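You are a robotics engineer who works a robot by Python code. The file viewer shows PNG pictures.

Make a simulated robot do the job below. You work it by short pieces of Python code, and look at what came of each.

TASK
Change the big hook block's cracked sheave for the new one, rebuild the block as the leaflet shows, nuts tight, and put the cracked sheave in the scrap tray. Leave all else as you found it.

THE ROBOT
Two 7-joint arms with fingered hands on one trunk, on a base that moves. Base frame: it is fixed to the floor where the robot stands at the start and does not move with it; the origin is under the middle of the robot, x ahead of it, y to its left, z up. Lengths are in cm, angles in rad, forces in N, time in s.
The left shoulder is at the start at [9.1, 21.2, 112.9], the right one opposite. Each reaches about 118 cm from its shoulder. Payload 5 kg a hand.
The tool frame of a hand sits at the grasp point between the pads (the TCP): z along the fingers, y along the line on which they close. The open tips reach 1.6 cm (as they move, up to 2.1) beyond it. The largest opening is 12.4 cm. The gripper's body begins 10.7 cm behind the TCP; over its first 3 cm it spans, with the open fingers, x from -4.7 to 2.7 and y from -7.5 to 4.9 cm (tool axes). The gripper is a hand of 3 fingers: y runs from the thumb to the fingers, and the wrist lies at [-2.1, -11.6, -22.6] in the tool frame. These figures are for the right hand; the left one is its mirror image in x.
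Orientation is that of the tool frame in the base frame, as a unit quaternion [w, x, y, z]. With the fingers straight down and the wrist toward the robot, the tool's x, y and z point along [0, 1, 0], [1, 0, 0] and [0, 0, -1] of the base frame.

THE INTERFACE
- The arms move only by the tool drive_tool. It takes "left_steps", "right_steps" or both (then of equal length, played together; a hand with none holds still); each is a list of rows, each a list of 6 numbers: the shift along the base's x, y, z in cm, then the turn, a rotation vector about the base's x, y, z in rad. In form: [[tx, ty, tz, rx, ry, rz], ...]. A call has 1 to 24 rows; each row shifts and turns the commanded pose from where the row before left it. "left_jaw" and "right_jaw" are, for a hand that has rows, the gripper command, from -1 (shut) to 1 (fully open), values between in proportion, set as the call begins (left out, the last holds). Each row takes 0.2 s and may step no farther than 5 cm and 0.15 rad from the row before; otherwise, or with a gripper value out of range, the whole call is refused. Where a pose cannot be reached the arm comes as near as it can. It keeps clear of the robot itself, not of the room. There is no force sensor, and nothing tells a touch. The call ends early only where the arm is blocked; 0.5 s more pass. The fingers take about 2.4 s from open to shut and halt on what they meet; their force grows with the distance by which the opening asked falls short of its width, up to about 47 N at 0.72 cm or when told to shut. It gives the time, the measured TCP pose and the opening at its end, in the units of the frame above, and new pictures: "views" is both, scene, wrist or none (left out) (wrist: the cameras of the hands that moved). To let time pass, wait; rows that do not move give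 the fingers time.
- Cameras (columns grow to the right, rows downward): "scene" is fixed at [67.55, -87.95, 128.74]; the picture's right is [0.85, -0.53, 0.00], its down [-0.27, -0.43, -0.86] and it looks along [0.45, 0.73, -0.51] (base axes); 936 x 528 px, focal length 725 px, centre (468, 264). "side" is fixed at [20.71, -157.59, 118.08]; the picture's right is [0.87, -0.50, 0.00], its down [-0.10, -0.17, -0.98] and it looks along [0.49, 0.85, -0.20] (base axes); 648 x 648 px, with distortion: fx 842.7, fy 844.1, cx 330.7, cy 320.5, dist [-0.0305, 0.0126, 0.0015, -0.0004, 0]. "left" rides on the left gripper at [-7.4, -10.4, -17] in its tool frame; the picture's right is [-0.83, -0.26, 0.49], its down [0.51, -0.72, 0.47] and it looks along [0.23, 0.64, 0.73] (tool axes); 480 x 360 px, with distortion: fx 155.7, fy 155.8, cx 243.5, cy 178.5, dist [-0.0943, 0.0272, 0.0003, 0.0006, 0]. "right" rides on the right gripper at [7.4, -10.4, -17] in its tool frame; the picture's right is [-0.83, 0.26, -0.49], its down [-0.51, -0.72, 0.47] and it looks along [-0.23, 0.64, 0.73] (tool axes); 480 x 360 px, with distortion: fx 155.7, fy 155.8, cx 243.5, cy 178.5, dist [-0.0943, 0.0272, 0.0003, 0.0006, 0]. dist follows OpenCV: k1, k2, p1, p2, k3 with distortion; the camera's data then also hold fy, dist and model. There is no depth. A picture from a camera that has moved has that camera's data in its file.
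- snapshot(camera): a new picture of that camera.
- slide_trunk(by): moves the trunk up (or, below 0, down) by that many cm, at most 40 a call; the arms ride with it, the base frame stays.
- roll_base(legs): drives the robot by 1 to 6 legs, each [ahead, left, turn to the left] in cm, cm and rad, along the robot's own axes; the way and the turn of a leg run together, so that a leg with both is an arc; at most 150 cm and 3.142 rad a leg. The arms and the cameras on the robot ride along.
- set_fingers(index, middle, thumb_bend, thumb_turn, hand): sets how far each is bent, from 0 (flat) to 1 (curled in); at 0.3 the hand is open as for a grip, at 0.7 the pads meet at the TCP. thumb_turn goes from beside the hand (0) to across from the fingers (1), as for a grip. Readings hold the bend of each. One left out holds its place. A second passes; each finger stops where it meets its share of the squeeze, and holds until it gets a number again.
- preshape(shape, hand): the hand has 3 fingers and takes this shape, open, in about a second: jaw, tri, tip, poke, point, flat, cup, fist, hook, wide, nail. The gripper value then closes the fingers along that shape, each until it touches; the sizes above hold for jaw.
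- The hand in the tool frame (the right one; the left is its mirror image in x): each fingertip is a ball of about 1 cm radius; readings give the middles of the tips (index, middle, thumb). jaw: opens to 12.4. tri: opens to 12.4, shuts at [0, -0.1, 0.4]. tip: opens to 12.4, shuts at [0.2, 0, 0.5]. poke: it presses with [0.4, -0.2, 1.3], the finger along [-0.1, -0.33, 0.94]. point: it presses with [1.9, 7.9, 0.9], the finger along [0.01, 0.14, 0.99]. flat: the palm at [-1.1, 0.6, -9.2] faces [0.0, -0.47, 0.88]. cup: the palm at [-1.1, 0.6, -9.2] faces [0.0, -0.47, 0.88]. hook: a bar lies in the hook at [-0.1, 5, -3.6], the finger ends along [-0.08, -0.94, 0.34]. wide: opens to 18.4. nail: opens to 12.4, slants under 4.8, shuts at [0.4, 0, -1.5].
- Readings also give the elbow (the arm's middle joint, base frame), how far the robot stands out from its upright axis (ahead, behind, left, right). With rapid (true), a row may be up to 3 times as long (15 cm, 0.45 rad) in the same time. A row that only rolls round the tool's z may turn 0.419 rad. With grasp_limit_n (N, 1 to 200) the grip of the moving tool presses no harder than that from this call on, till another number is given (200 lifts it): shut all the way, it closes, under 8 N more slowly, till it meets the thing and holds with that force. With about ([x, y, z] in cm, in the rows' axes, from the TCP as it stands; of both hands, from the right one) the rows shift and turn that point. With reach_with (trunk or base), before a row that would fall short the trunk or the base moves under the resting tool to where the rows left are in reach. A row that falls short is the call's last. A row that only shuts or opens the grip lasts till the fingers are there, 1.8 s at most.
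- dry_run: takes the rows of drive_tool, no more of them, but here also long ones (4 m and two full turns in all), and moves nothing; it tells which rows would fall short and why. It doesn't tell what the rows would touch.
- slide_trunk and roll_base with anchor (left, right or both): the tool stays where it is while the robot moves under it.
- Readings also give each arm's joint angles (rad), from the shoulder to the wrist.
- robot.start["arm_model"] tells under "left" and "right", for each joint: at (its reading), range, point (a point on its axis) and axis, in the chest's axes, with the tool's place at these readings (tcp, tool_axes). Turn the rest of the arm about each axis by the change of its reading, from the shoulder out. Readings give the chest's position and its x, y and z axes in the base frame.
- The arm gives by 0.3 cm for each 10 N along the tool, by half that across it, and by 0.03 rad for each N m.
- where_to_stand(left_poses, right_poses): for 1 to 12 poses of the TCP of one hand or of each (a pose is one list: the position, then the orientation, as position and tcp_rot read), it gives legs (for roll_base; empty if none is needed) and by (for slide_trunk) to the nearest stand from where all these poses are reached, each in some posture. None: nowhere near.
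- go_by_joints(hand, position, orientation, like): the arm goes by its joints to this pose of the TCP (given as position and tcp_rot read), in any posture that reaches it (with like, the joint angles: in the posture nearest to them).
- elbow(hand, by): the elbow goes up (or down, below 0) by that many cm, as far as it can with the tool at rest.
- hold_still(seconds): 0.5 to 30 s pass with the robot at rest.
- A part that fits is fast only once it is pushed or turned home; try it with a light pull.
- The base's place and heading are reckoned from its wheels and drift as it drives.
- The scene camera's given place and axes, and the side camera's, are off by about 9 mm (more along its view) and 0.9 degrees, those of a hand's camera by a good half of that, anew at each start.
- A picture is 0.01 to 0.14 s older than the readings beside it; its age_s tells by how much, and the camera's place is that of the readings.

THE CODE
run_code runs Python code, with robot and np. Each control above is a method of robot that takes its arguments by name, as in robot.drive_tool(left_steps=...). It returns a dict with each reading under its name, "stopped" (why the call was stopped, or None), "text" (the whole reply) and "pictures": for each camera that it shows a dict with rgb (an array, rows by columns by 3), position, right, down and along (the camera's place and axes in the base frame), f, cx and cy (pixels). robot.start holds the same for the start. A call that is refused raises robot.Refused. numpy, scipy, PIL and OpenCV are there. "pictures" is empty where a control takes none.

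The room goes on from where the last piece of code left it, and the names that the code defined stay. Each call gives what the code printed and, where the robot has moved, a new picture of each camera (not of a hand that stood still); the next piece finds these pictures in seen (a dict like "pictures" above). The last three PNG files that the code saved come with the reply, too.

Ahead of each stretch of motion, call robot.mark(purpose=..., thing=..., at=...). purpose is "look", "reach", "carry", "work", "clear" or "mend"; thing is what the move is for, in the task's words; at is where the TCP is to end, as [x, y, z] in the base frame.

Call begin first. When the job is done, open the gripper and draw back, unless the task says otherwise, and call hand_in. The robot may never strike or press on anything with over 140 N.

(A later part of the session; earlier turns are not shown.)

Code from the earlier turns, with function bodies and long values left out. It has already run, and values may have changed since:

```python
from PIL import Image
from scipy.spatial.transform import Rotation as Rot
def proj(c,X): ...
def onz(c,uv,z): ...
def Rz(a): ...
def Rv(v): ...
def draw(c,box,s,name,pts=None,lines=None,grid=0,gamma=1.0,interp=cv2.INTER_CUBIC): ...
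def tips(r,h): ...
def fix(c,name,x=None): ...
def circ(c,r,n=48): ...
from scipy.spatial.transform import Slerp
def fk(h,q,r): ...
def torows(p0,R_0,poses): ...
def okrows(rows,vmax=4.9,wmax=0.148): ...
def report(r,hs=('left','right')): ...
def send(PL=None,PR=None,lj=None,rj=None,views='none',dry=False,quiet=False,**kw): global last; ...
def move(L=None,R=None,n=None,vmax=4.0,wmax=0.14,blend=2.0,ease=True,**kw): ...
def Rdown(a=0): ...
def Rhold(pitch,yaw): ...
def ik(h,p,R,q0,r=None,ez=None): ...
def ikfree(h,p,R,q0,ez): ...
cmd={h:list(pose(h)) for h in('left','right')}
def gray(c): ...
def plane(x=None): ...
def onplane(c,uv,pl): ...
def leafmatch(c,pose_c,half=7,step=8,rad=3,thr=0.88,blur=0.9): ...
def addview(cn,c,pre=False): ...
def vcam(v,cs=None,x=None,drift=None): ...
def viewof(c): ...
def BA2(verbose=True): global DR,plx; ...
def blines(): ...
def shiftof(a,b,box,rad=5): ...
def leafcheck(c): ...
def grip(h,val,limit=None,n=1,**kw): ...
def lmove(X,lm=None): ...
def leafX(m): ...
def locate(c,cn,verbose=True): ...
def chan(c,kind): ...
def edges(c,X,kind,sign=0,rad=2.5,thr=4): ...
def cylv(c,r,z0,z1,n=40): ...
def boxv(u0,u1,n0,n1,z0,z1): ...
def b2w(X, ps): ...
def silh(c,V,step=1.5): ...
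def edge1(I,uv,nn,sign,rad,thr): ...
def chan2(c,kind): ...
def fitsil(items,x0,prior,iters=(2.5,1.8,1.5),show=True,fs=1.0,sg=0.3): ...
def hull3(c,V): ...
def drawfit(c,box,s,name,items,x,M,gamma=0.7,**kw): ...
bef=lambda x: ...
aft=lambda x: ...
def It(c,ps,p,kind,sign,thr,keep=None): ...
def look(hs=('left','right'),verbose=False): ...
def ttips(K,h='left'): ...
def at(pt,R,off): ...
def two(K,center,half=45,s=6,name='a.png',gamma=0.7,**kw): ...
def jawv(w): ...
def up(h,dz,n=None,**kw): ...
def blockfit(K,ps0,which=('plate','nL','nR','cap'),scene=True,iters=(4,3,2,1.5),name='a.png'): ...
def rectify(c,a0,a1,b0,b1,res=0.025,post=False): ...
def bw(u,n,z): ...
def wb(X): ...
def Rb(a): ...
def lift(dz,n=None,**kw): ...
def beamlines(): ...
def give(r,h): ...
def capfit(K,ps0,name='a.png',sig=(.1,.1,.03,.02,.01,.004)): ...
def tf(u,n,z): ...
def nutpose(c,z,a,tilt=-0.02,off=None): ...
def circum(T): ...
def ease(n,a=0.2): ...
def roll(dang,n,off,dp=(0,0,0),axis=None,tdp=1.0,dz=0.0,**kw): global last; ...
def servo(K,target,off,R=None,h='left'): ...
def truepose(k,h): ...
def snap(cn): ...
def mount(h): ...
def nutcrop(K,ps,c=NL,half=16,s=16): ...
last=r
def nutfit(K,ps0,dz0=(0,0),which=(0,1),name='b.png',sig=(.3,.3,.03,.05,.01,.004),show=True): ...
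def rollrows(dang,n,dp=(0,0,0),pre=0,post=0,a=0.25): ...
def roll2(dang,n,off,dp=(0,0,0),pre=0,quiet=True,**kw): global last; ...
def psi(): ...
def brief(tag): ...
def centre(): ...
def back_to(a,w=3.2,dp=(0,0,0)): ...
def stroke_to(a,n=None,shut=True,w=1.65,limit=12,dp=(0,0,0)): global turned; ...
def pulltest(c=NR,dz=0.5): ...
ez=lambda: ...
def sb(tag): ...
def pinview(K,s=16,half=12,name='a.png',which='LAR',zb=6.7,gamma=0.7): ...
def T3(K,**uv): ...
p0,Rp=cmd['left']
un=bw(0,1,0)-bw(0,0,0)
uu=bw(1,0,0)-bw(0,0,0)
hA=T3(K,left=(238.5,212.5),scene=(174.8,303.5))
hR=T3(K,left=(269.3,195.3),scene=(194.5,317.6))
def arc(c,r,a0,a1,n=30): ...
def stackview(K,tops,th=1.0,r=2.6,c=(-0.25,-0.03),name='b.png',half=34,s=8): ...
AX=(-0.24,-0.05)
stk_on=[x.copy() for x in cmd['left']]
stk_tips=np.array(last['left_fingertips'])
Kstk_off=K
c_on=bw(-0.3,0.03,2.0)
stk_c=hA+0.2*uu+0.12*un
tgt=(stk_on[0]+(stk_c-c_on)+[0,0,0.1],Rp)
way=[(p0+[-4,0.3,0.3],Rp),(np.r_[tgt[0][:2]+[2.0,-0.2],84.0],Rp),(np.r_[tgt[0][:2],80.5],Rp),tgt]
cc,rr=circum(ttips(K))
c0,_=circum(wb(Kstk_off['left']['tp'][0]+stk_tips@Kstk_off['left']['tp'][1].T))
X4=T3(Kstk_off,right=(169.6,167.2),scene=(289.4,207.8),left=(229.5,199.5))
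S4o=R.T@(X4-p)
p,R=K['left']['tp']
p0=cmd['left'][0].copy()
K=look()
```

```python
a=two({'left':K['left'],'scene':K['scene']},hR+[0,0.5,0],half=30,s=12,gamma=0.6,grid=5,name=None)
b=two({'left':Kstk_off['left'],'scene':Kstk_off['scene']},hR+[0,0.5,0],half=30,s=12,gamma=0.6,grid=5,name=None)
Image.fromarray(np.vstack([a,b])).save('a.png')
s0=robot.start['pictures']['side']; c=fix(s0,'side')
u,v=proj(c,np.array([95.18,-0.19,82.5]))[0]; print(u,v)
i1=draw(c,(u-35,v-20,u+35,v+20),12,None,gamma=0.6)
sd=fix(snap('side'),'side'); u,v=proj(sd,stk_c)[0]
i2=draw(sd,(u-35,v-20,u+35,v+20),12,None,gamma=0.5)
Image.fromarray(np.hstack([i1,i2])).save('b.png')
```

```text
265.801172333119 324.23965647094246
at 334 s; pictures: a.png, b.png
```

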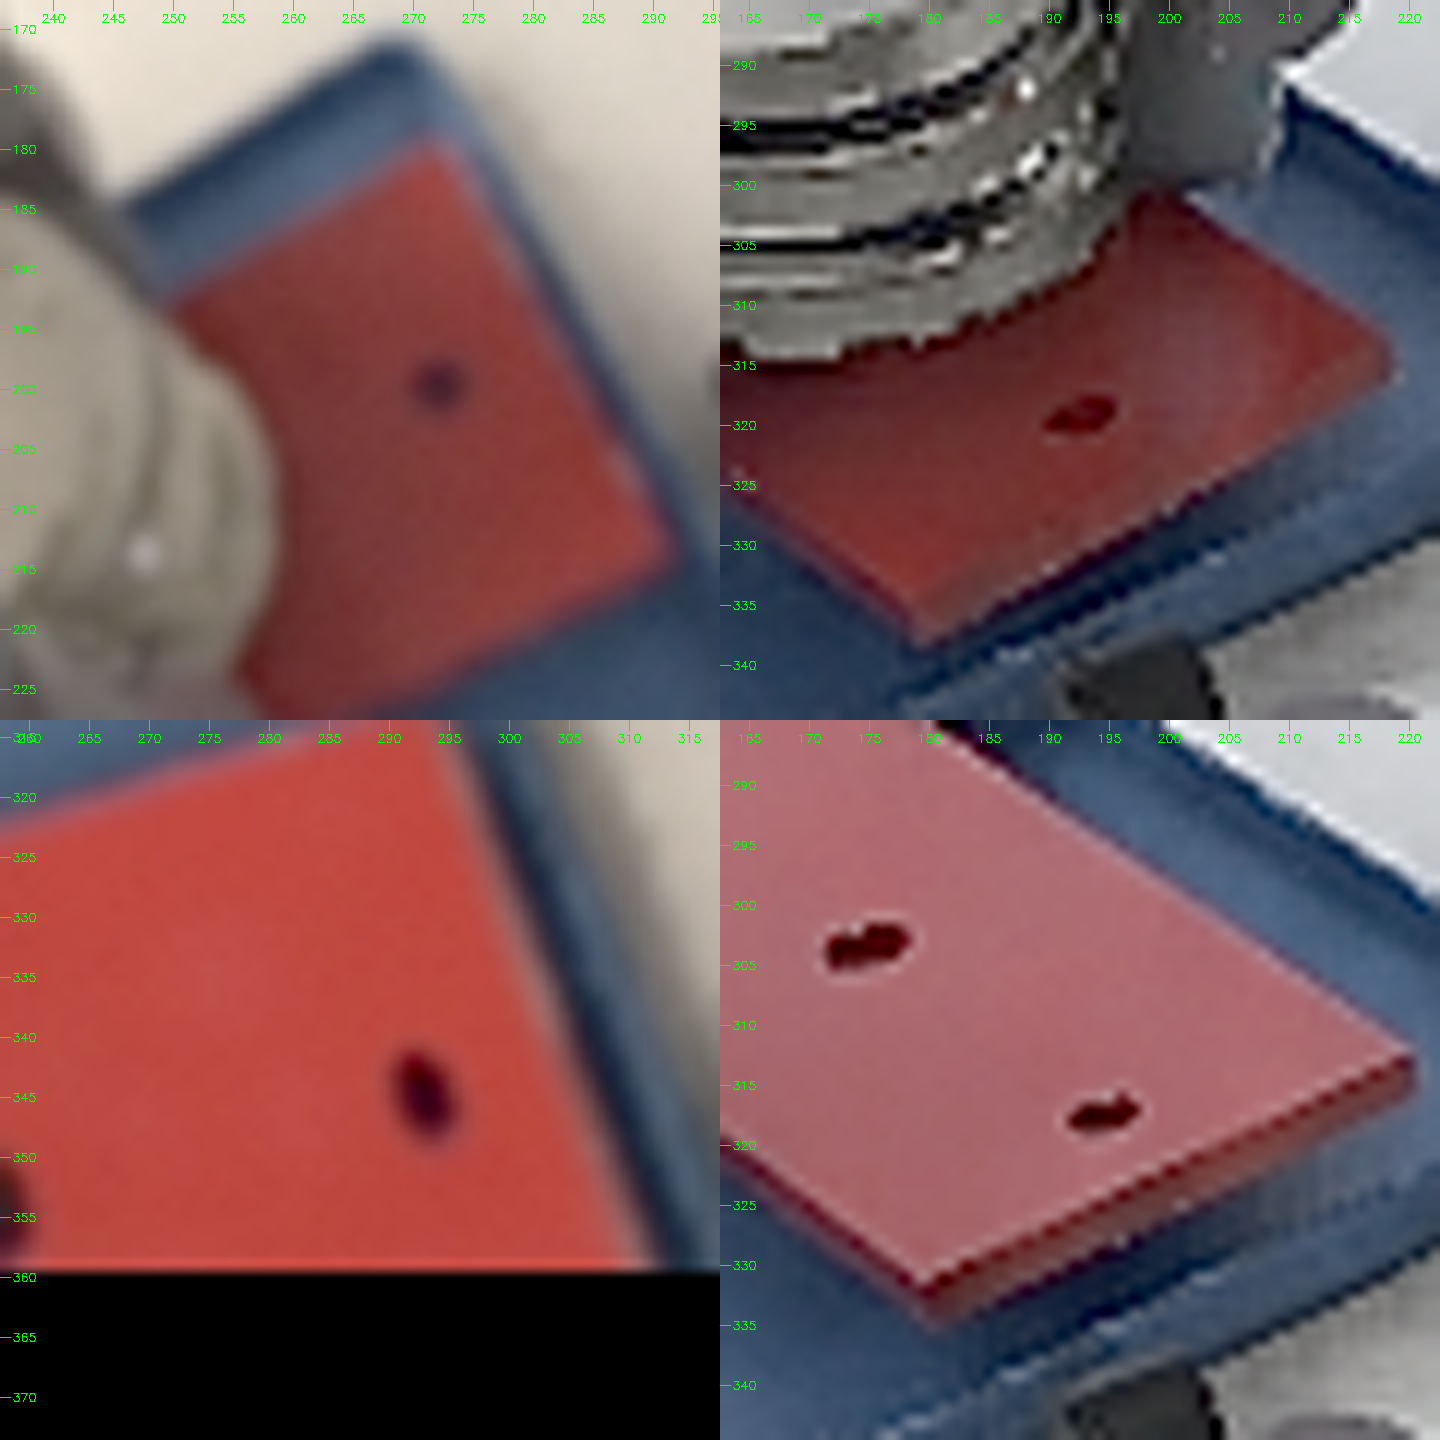

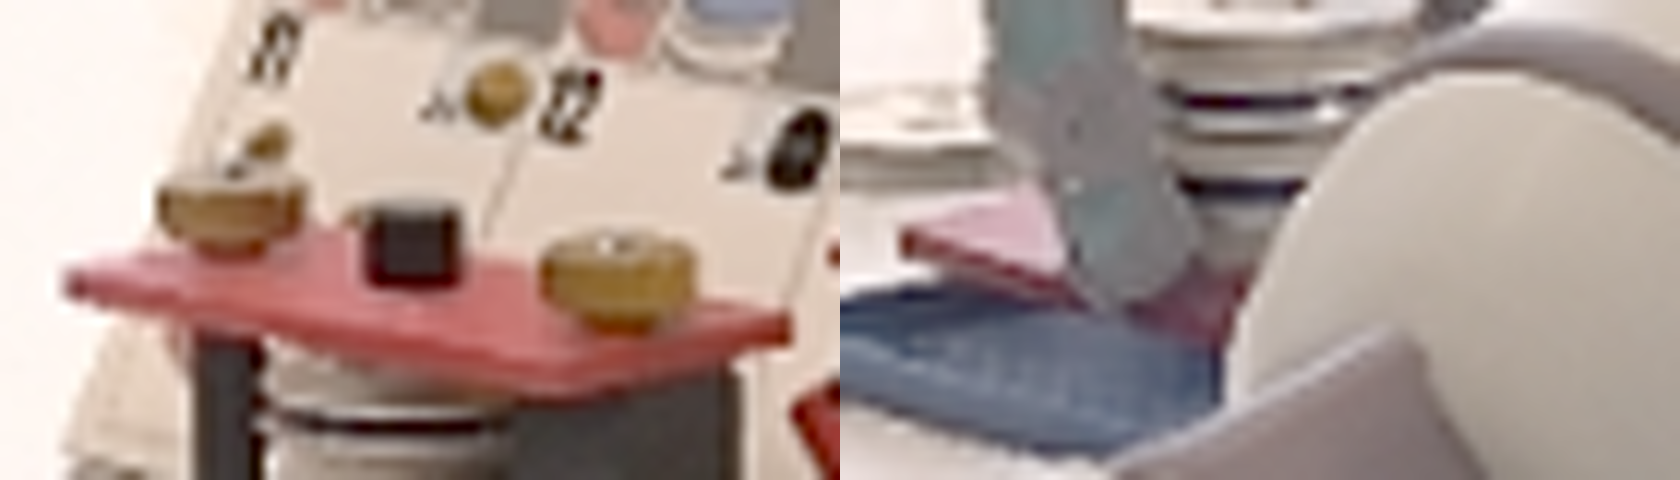

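```python
p0=cmd['left'][0].copy()
Rpark=Rz(-0.7)@Rp
park=(np.array([88.0,35.0,78.2]),Rpark)
robot.mark(purpose='carry',thing='sheaves above the cracked one',at=[float(v) for v in park[0]])
r=send(PL=[(p0+0.12*un+[0,0,0.08],Rp),(p0+0.25*un+[0,0,0.22],Rp),(p0+0.3*un+[0,0,0.5],Rp),(p0+0.3*un+[0,0,1.0],Rp),(p0+0.3*un+[0,0,1.7],Rp)],quiet=True); brief('up')
K={'left':snap('left'),'scene':fix(snap('scene'),'scene')}
two({'scene':K['scene']},stk_c+[0,0,0.5],half=50,s=10,gamma=0.6,grid=10,name='b.png',pts=np.array([hR]))
p0=cmd['left'][0].copy()
way=[(p0+[1.0,4,1.0],Rz(-0.08)@Rp),(np.array([86.5,30,80.5]),Rz(-0.62)@Rp),park]
move(L=way,n=22,blend=3.0,dry=True)
```

```text
up t 335.3 w 4.55 err [-0.35  0.34  0.2 ] tips [[-0.79, 3.13, 0.48], [1.57, 3.39, 0.56], [-0.06, -3.26, 0.24]] z [4.44 4.37 4.54] q6 -1.726 elb 103.43
every row is in reach
left fingertips at the last pose, as now bent (base frame): [[90.3, 33.4, 77.9], [91.5, 35.4, 78.0], [84.8, 36.7, 78.0]]
at 335 s; pictures: scene, left, side, b.png
```

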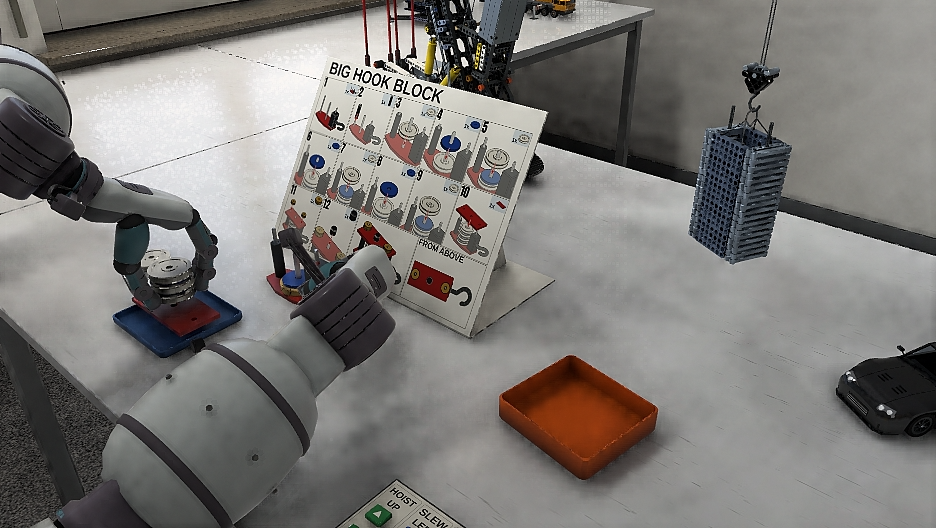

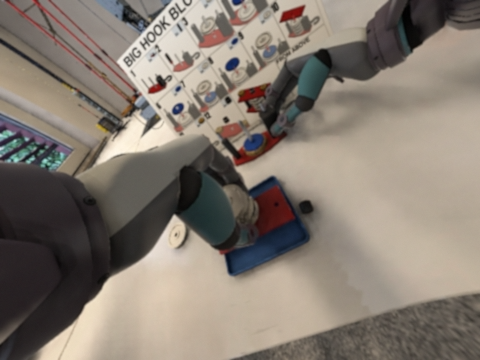

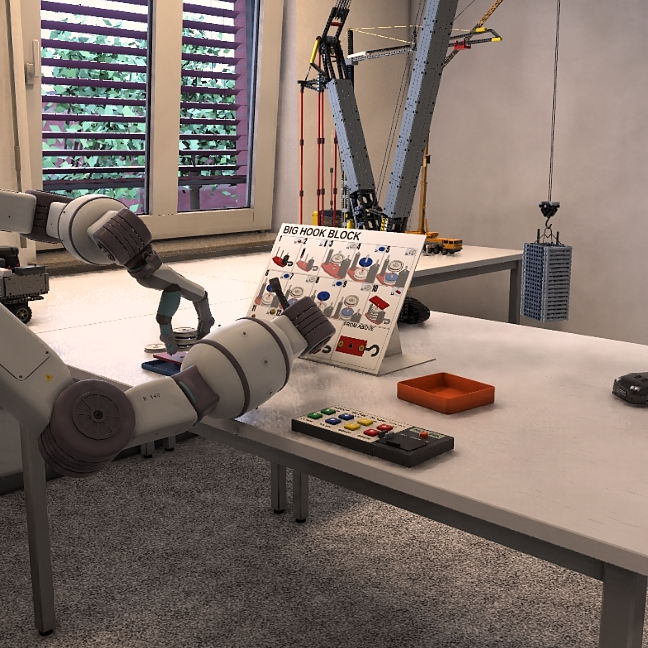

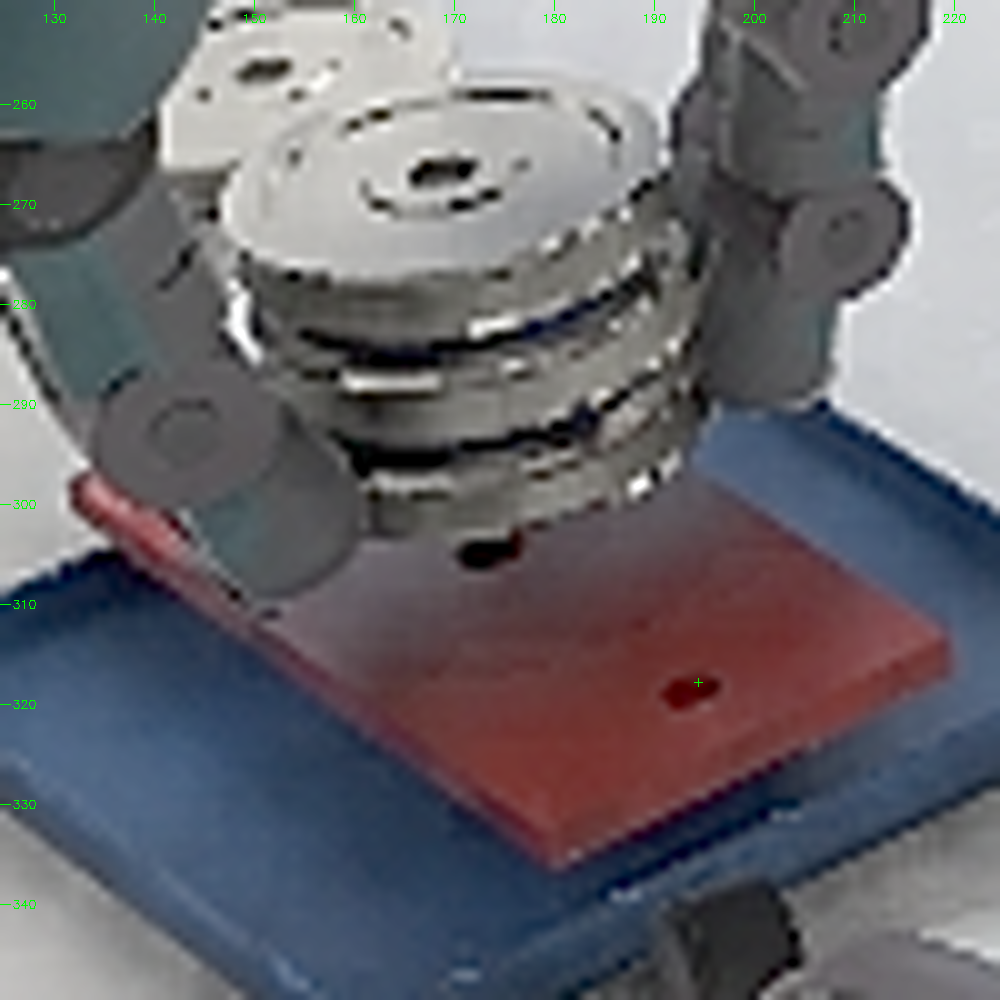

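```python
r=move(L=way,n=20,blend=3.0); 
Rt=Rb(0)@Rv([-0.02,0,0])
DRO=np.array([-0.25,0.0,0.43])
p0,R_0=cmd['right']
sl=Slerp([0,1],Rot.from_matrix(np.array([R_0,Rt])))
wayR=[(p0+0.5*uu+[0,0,2.5],sl(0.08).as_matrix()),(bw(3.0,-0.3,9.5),sl(0.65).as_matrix()),(bw(0.3,-0.05,9.3),sl(0.97).as_matrix()),(at(bw(*AX,5.5),Rt,DRO),Rt)]
move(R=wayR,n=16,blend=1.5,dry=True)
```

```text
t 339.5 stopped None
left pos [87.95 35.32 78.33] blk [-36.08   3.85   3.18] err [-0.05  0.32  0.13] rot err(mrad) [ 4.05 -3.46  4.68] w 4.55 
   tips [[-0.79, 3.13, 0.48], [1.57, 3.39, 0.56], [-0.06, -3.26, 0.24]] bend [0.56, 0.55, 0.55, 1.0] elb [40.21, 64.1, 108.84] q [2.005, 1.183, -1.62, 1.794, 1.265, -0.749, 0.305]
every row is in reach
right fingertips at the last pose, as now bent (base frame): [[95.4, 1.4, 80.6], [96.1, -0.9, 80.6], [91.4, -0.7, 80.8]]
at 340 s; pictures: scene, left, side
```

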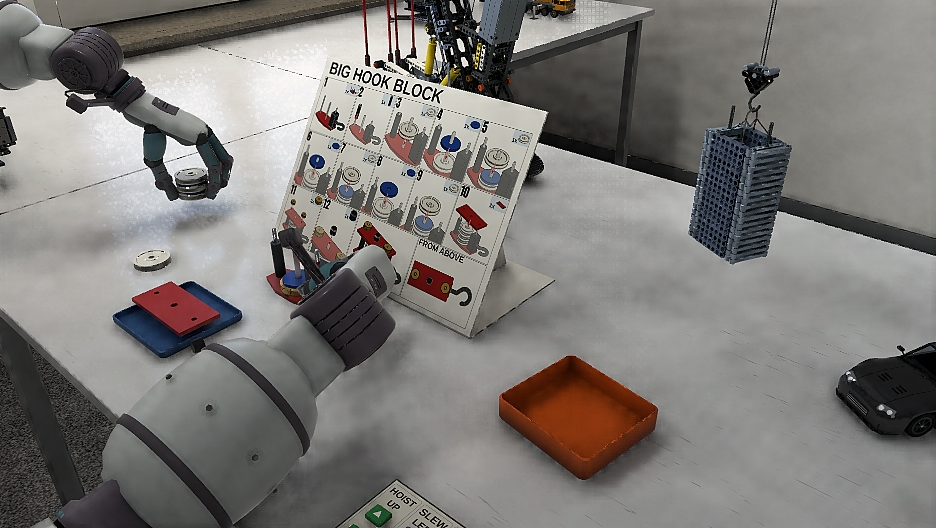

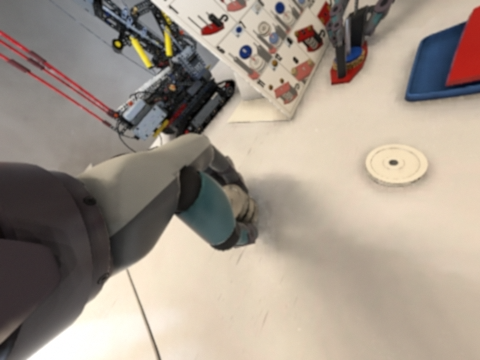

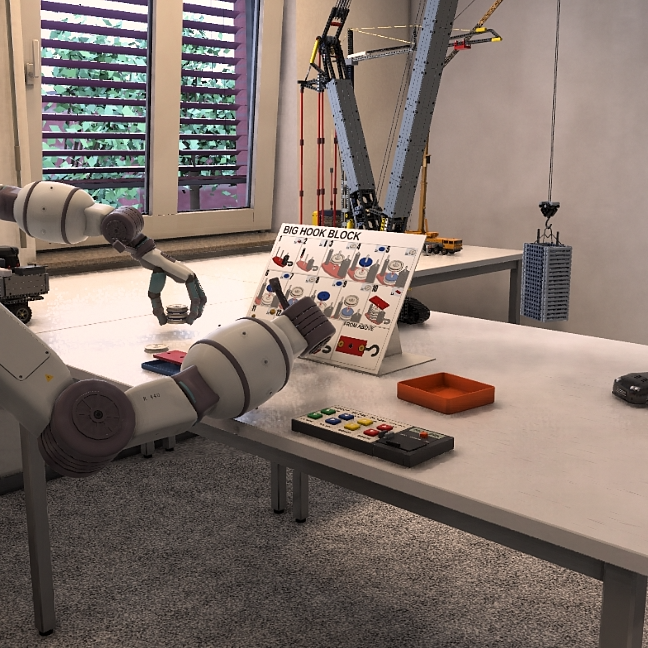

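```python
robot.mark(purpose='clear',thing='hook block',at=[float(v) for v in wayR[0][0]])
r=grip('right',jawv(4.8),n=2,quiet=True)
robot.mark(purpose='reach',thing='blue spacer',at=[float(v) for v in wayR[-1][0]-[0,0,3]])
r=move(R=wayR,n=16,blend=1.5)
K=look(); K['scene']=fix(snap('scene'),'scene'); print(wb(ttips(K,'right')))
two({h:K[h] for h in('right','scene')},bw(0,0,4.0),half=55,s=7,gamma=0.7,grid=10,name='b.png',lines=[circ(bw(*AX,2.0),2.25)],pts=ttips(K,'right'))
```

```text
t 344.6 stopped None
right pos [93.55 -0.07 81.08] blk [-0.64 -1.47  5.93] err [-0.2  -0.    0.02] rot err(mrad) [ 0.55 -0.56 -2.93] w 4.81 
   tips [[0.94, 3.34, 0.49], [-1.57, 3.32, 0.53], [0.06, -3.48, 0.25]] bend [0.55, 0.55, 0.53, 1.0] elb [57.03, -39.27, 90.03] q [1.574, 0.447, -0.955, 1.7, -2.499, 1.401, -2.468]
left true [-36.06   3.8    3.41] minus cmd (u,n,z) [-0.3  -0.    0.36] rot [ 4.53 -4.58  4.51] n 62
right true [-0.51 -1.24  6.06] minus cmd (u,n,z) [0.08 0.04 0.15] rot [-1.7  -0.35 -3.31] n 216
[[-1.34  3.33  5.65]
 [ 1.17  3.3   5.62]
 [-0.48 -3.49  5.76]]
at 345 s; pictures: scene, right, side, b.png
```

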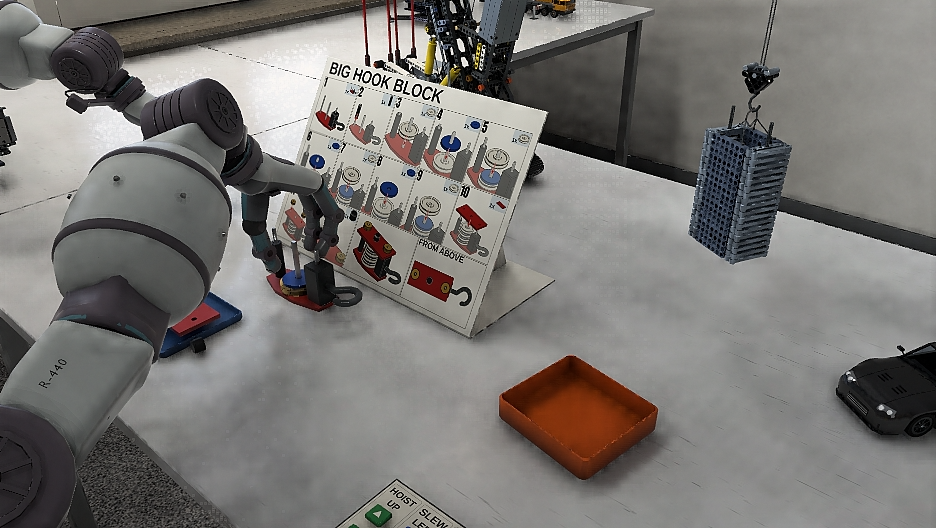

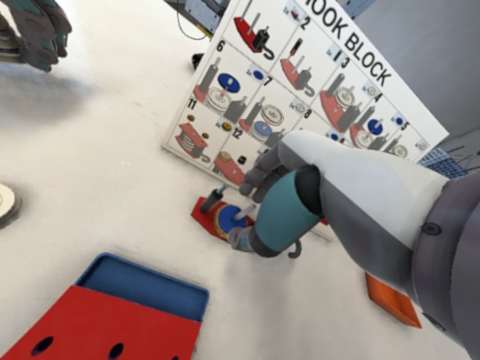

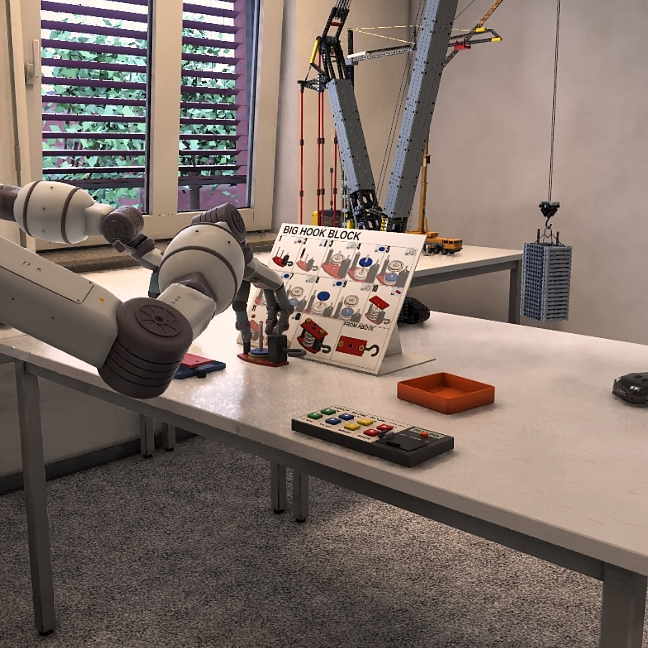

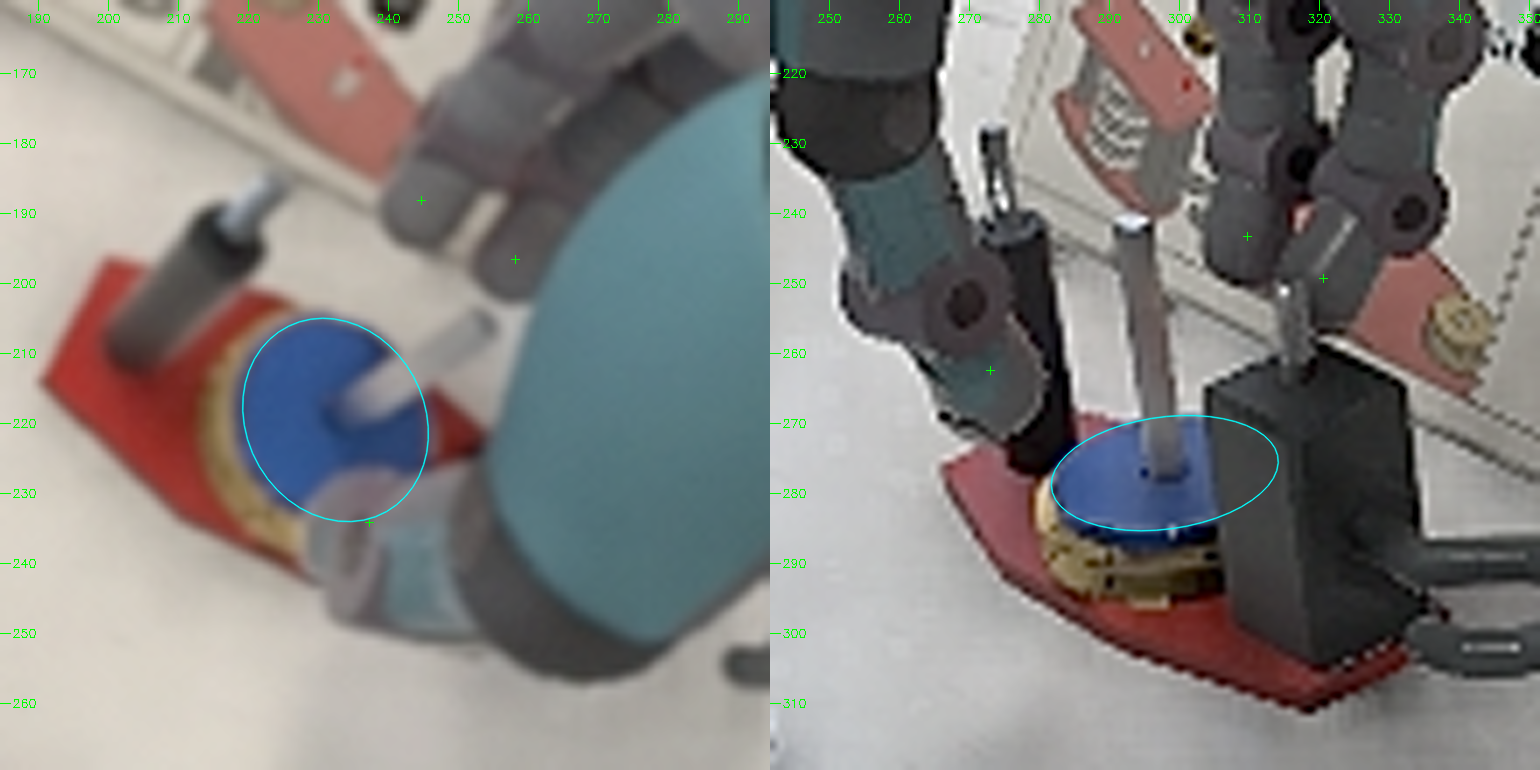

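```python
K['side']=fix(snap('side'),'side')
Kfree=K
a=two({h:K[h] for h in('right','scene')},bw(*AX,4.0),half=30,s=13,gamma=0.7,grid=5,name='a.png')
b=two({h:K[h] for h in('left','side')},bw(*AX,4.0),half=26,s=15,gamma=0.7,grid=5,name='b.png')
```

```text
at 345 s; pictures: a.png, b.png
```

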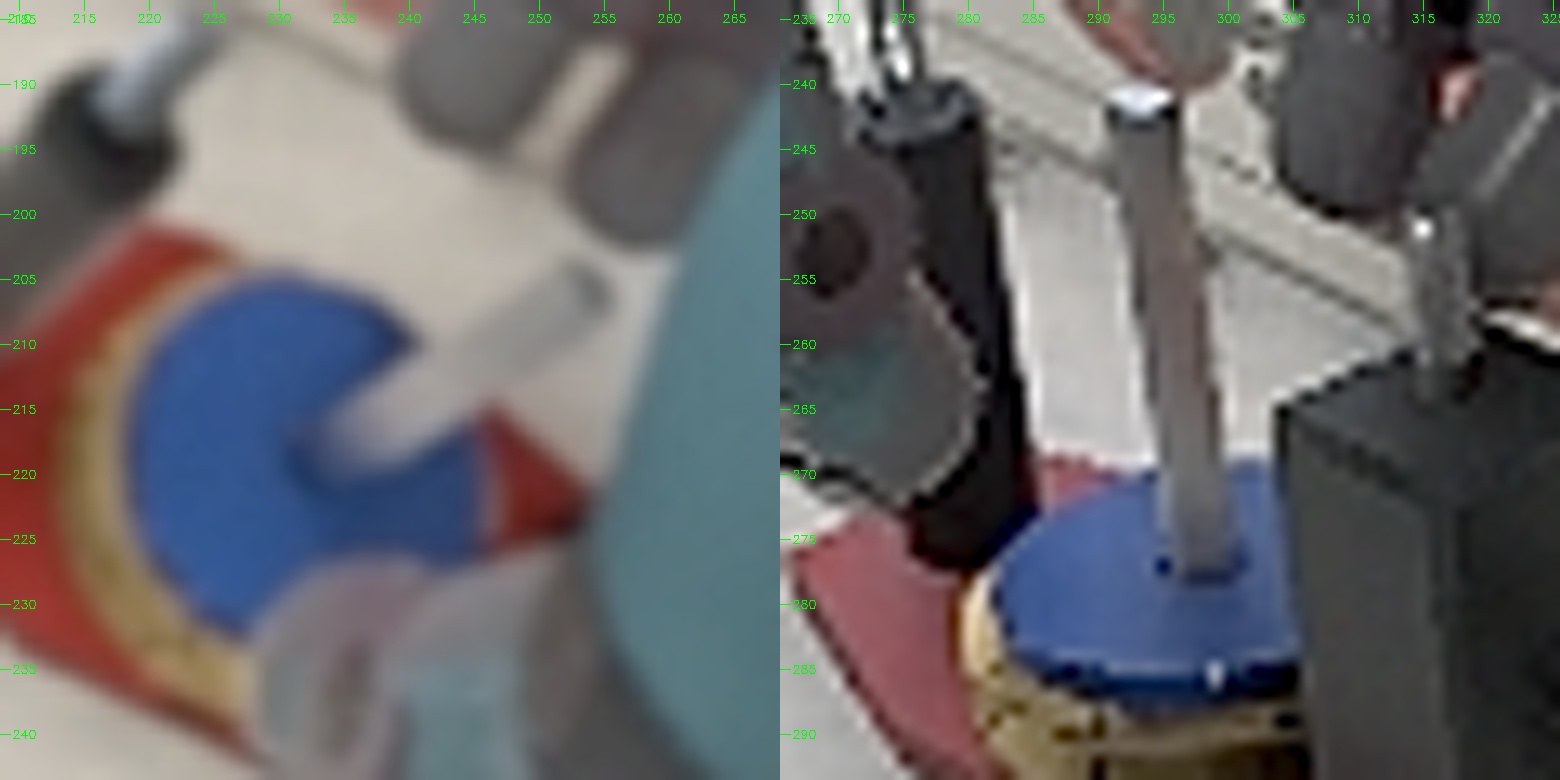

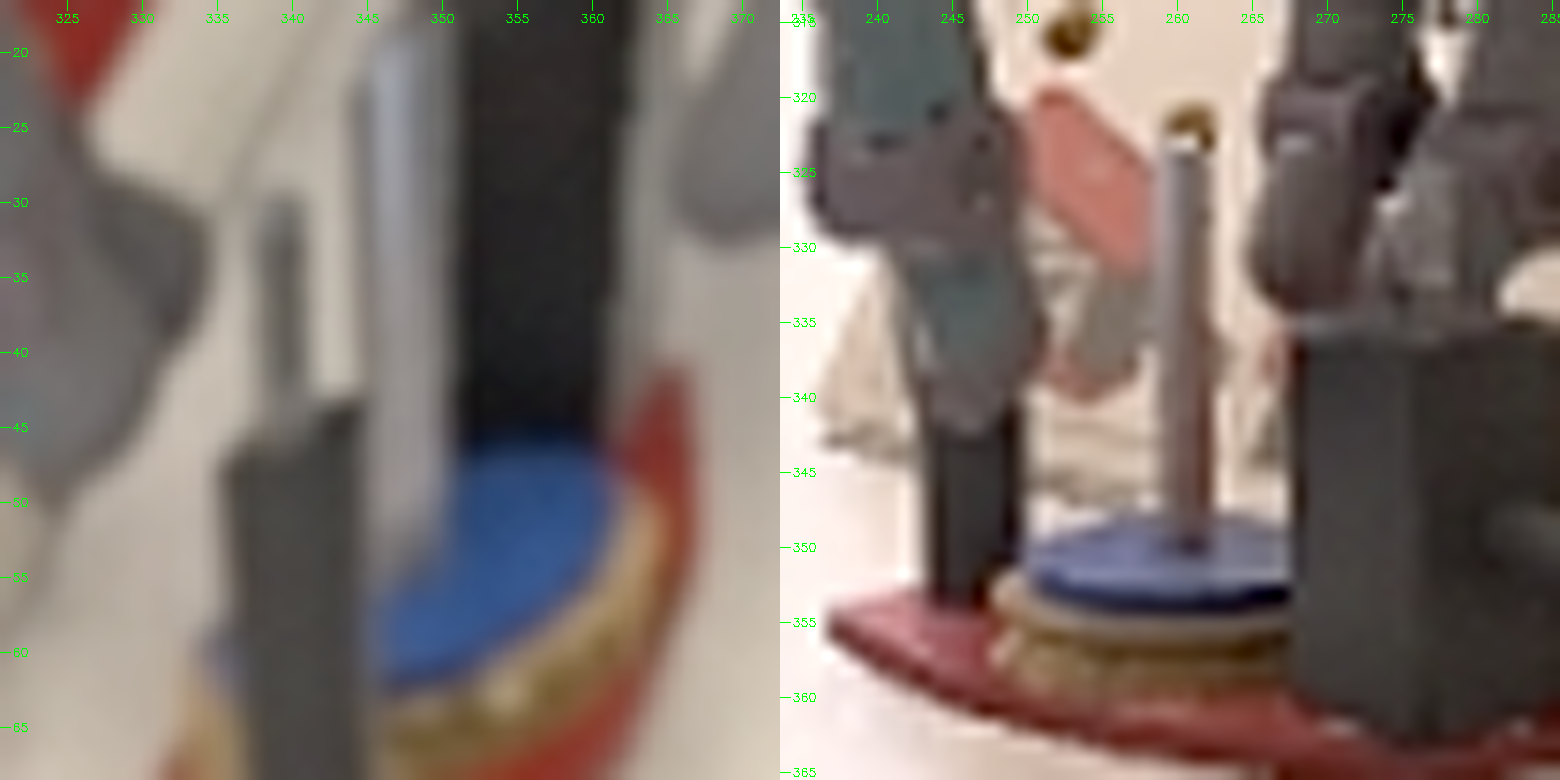

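```python
At=T3(K,right=(253.7,205.9),scene=(293.3,241.2))
At2=T3(K,right=(253.7,205.9),scene=(293.3,241.2),side=(260.4,323.0))
Ab=T3(K,right=(233.4,219.3),scene=(297.8,276.8))
Ab2=T3(K,right=(233.4,219.3),scene=(297.8,276.8),side=(260.8,350.0),left=(347.8,54))
Lt=T3(K,right=(224.6,185.8),scene=(273.4,228.8))
c=Ab.copy()
ln=[circ(c,2.25),arc(c-[0,0,0.48],2.25,2.0,4.6),arc(c-[0,0,0.48],2.65,2.0,4.6),arc(c-[0,0,1.45],2.65,2.0,4.6)]
two({h:K[h] for h in('right','scene','side')},c,half=22,s=12,gamma=0.7,name='a.png',lines=ln)
```

```text
[93.83 -0.31 82.86] blk [-0.24 -0.06  7.73] [[0.1, -0.2], [-0.1, 0.2]]
[93.85 -0.32 82.88] blk [-0.23 -0.05  7.76] [[0.3, -0.3], [-0.0, -0.0], [-0.2, 0.2]]
[93.77 -0.35 77.2 ] blk [-0.18 -0.11  2.07] [[-0.0, 0.0], [0.0, -0.0]]
[93.8  -0.37 77.18] blk [-0.16 -0.08  2.06] [[0.1, -0.1], [0.3, 0.1], [-0.3, -0.0], [-0.0, 0.0]]
[92.61  4.03 83.28] blk [-4.76 -0.01  8.12] [[-0.3, 0.4], [0.3, -0.3]]
at 345 s; pictures: a.png
```

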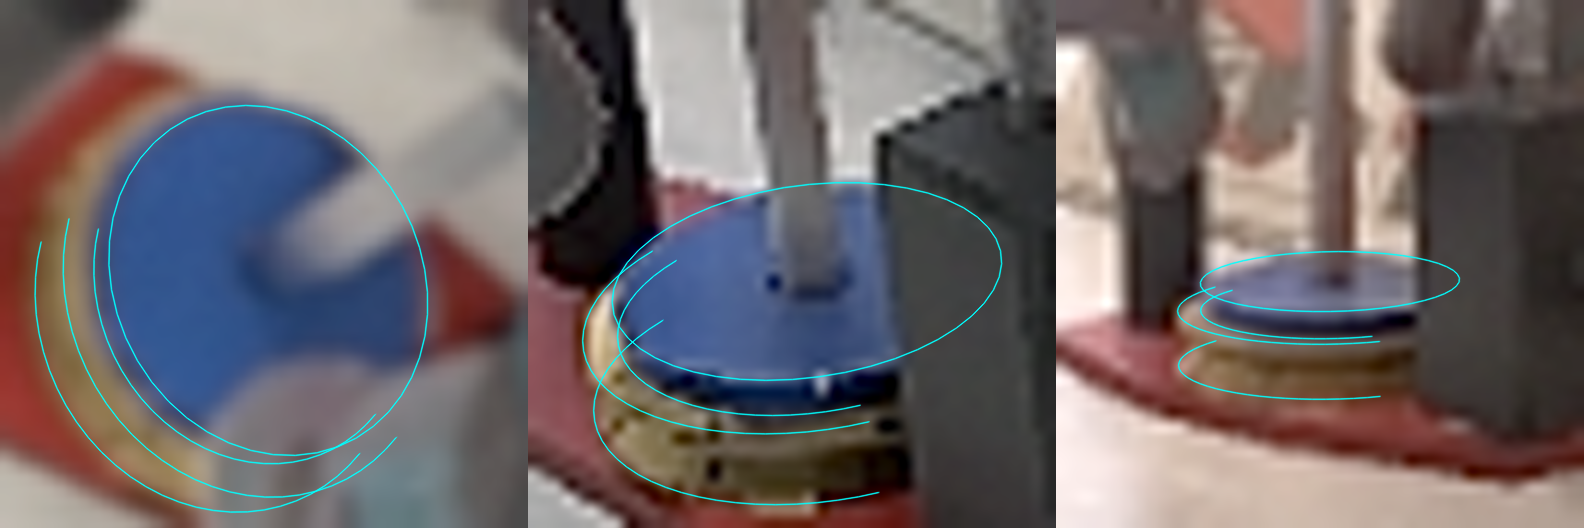

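```python
def briefR(tag):
    r=last; print(tag,'t',r['t'],'w',r['right_grip_width'],'err',np.round(np.array(r['right_position'])-cmd['right'][0],2),'tips',r['right_fingertips'],'z',np.round(tips(r,'right')[:,2],2),'q',r['right_joint angles'],'elb',r['right_elbow'],'Lw',r['left_grip_width'])
def look4(hs=('right',)):
    K=look(hs); K['scene']=fix(snap('scene'),'scene'); K['side']=fix(snap('side'),'side'); return K
def ballring(c,X,r=0.97,n=40):
    d=X-c['position']; d/=np.linalg.norm(d); a=np.cross(d,[0,0,1.]); a/=np.linalg.norm(a); b=np.cross(d,a)
    t=np.linspace(0,2*np.pi,n); return X+r*(np.outer(np.cos(t),a)+np.outer(np.sin(t),b))
def tipview(K,center,h='right',half=32,s=8,name='a.png',cams=None,extra=(),gamma=0.7):
    T=ttips(K,h); ims=[]
    for k in (cams or K):
        ims.append(two({k:K[k]},center,half=half,s=s,gamma=gamma,name=None,lines=[ballring(K[k],X) for X in T]+list(extra)))
    im=np.hstack(ims)
    if name: Image.fromarray(im).save(name)
    return im
tgt=(cmd['right'][0]-0.12*un-0.08*uu+[0,0,-3.1],Rt)
r=move(R=[tgt],n=6,quiet=True); briefR('down')
K=look4(); print(ttips(K,'right'),wb(ttips(K,'right')))
tipview(K,Ab);
```

```text
down t 346.2 w 4.81 err [-0.22 -0.01  0.03] tips [[0.94, 3.34, 0.49], [-1.57, 3.32, 0.53], [0.06, -3.48, 0.25]] z [77.56 77.5  77.68] q [1.536, 0.449, -0.967, 1.689, -2.531, 1.361, -2.466] elb [56.13, -39.25, 88.32] Lw 4.57
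right true [-0.65 -1.45  2.91] minus cmd (u,n,z) [ 0.02 -0.06  0.1 ] rot [-1.63  0.24 -3.28] n 249
[[96.52  1.77 77.62]
 [97.2  -0.64 77.57]
 [90.21 -0.96 77.75]] [[-1.46  3.13  2.5 ]
 [ 1.05  3.1   2.46]
 [-0.6  -3.7   2.61]]
at 346 s; pictures: scene, right, side, a.png
```

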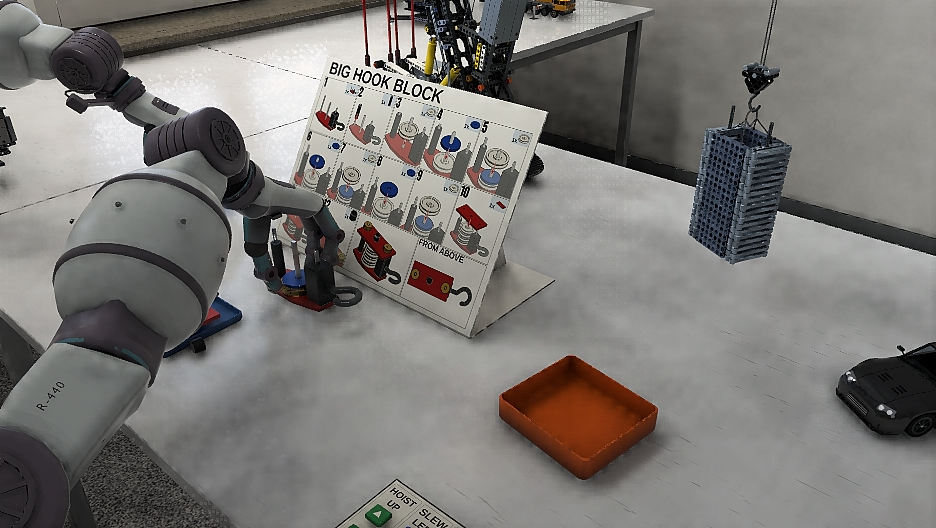

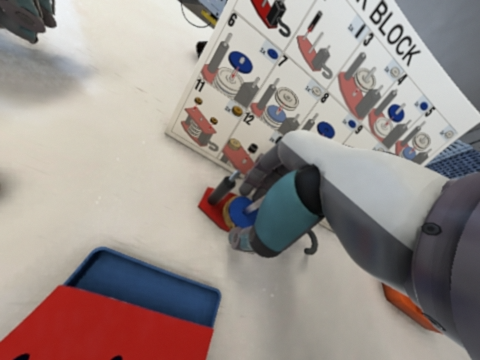

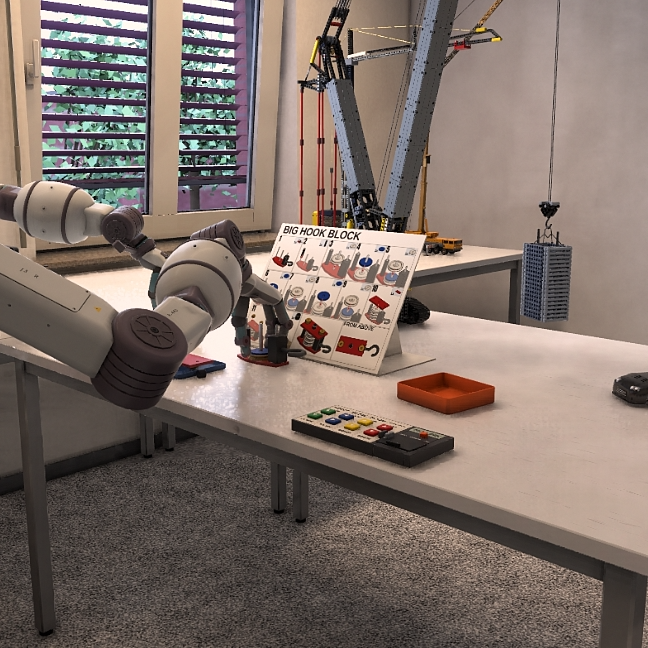

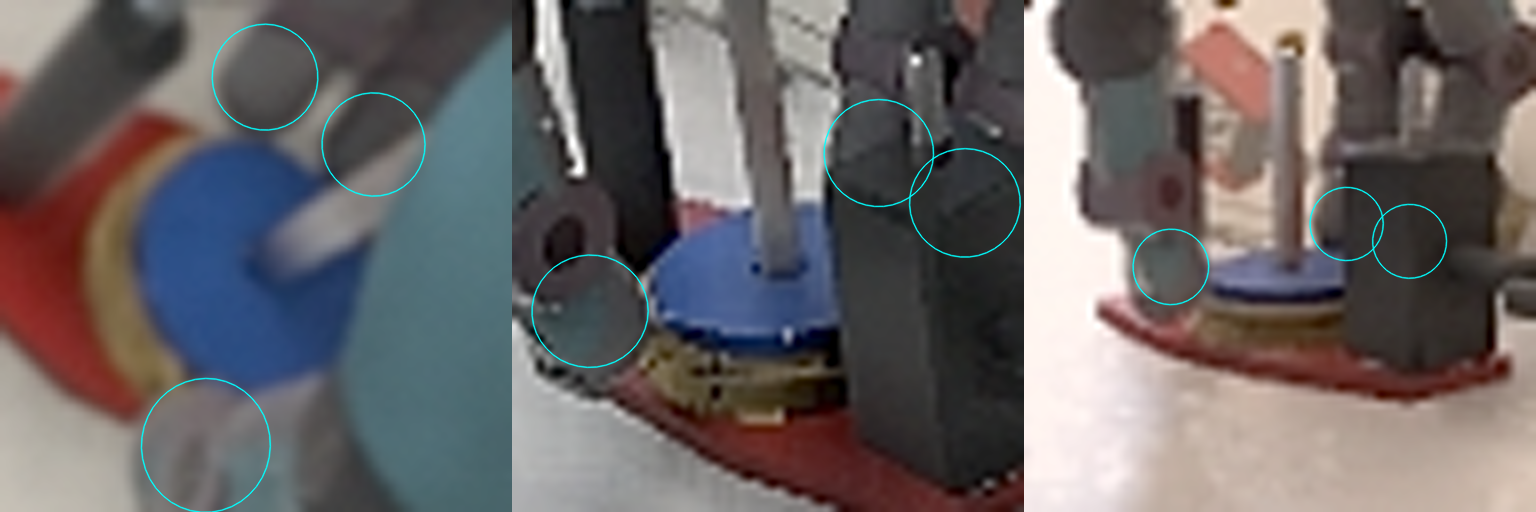

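```python
T=ttips(K,'right'); T0=ttips(Kfree,'right')
def tv(Kk,X,cams,dX=(0,0,0),half=13,s=15):
    return np.hstack([two({k:Kk[k]},X,half=half,s=s,gamma=0.6,name=None,lines=[ballring(Kk[k],X+np.array(dX))]) for k in cams])
d=np.array([0,0,-0.33])+0.08*un
r1=np.hstack([tv(K,T[2],('scene','side'),d),tv(Kfree,T0[2],('scene','side'),d)])
d2=np.array([0,0,-0.1])-0.03*un
r2=np.hstack([tv(Kfree,T0[0],('scene','side','right'),d2),tv(Kfree,T0[1],('right',),d2)])
Image.fromarray(np.vstack([r1,r2])).save('a.png')
```

```text
at 346 s; pictures: a.png
```

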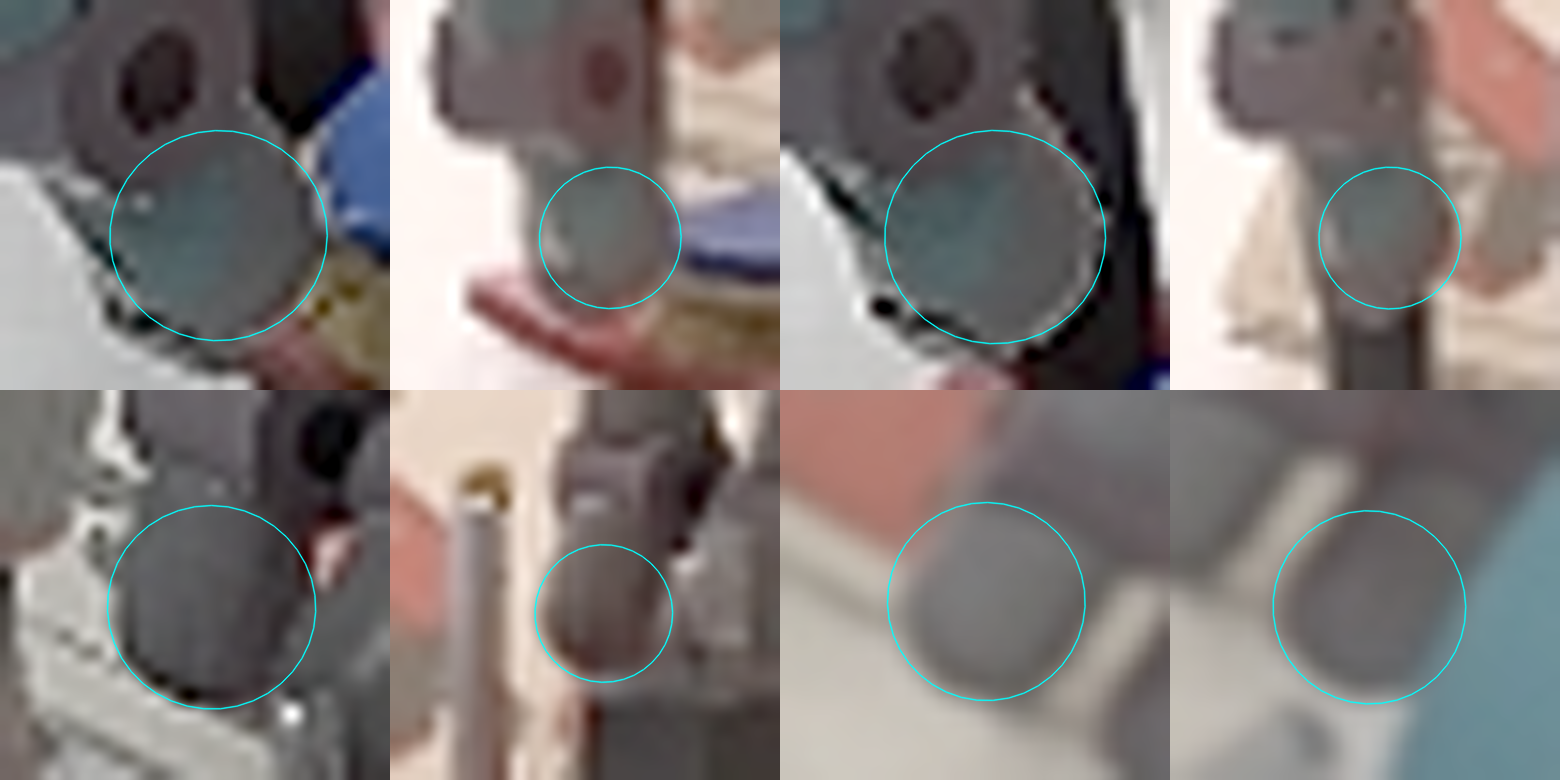

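```python
Rt=Rb(0)@Rv([0.01,0,0])
r=move(R=[(cmd['right'][0]+[0,0,0.14],Rt)],n=2,quiet=True)
r=grip('right',jawv(3.5),limit=8,n=3,quiet=True); briefR('grip')
K=look4(); print(wb(ttips(K,'right')))
a=tipview(K,Ab,name=None)
sp_on=[x.copy() for x in cmd['right']]; Ksp_on=K
if 3.55<last['right_grip_width']<4.4:
    robot.mark(purpose='carry',thing='blue spacer',at=[77.6,19.0,77.5])
    p0=cmd['right'][0].copy()
    r=send(PR=[(p0+[0,0,z],Rt) for z in (0.15,0.4,0.8,1.2)],quiet=True); briefR('lift')
    K=look4(); a=np.vstack([a,tipview(K,Ab,name=None)])
Image.fromarray(a).save('a.png')
```

```text
grip t 348.4 w 3.37 err [-0.18  0.    0.15] tips [[0.93, 2.39, 0.39], [-1.59, 2.54, 0.42], [0.0, -2.37, 0.18]] z [77.85 77.8  78.08] q [1.55, 0.438, -0.967, 1.674, -2.51, 1.381, -2.473] elb [56.82, -38.9, 88.95] Lw 4.39
right true [-0.74 -1.36  3.19] minus cmd (u,n,z) [-0.07  0.04  0.24] rot [ 1.17 -6.06 -3.81] n 261
[[-1.54  2.26  2.81]
 [ 0.98  2.4   2.78]
 [-0.63 -2.5   3.04]]
at 348 s; pictures: scene, right, side, a.png
```

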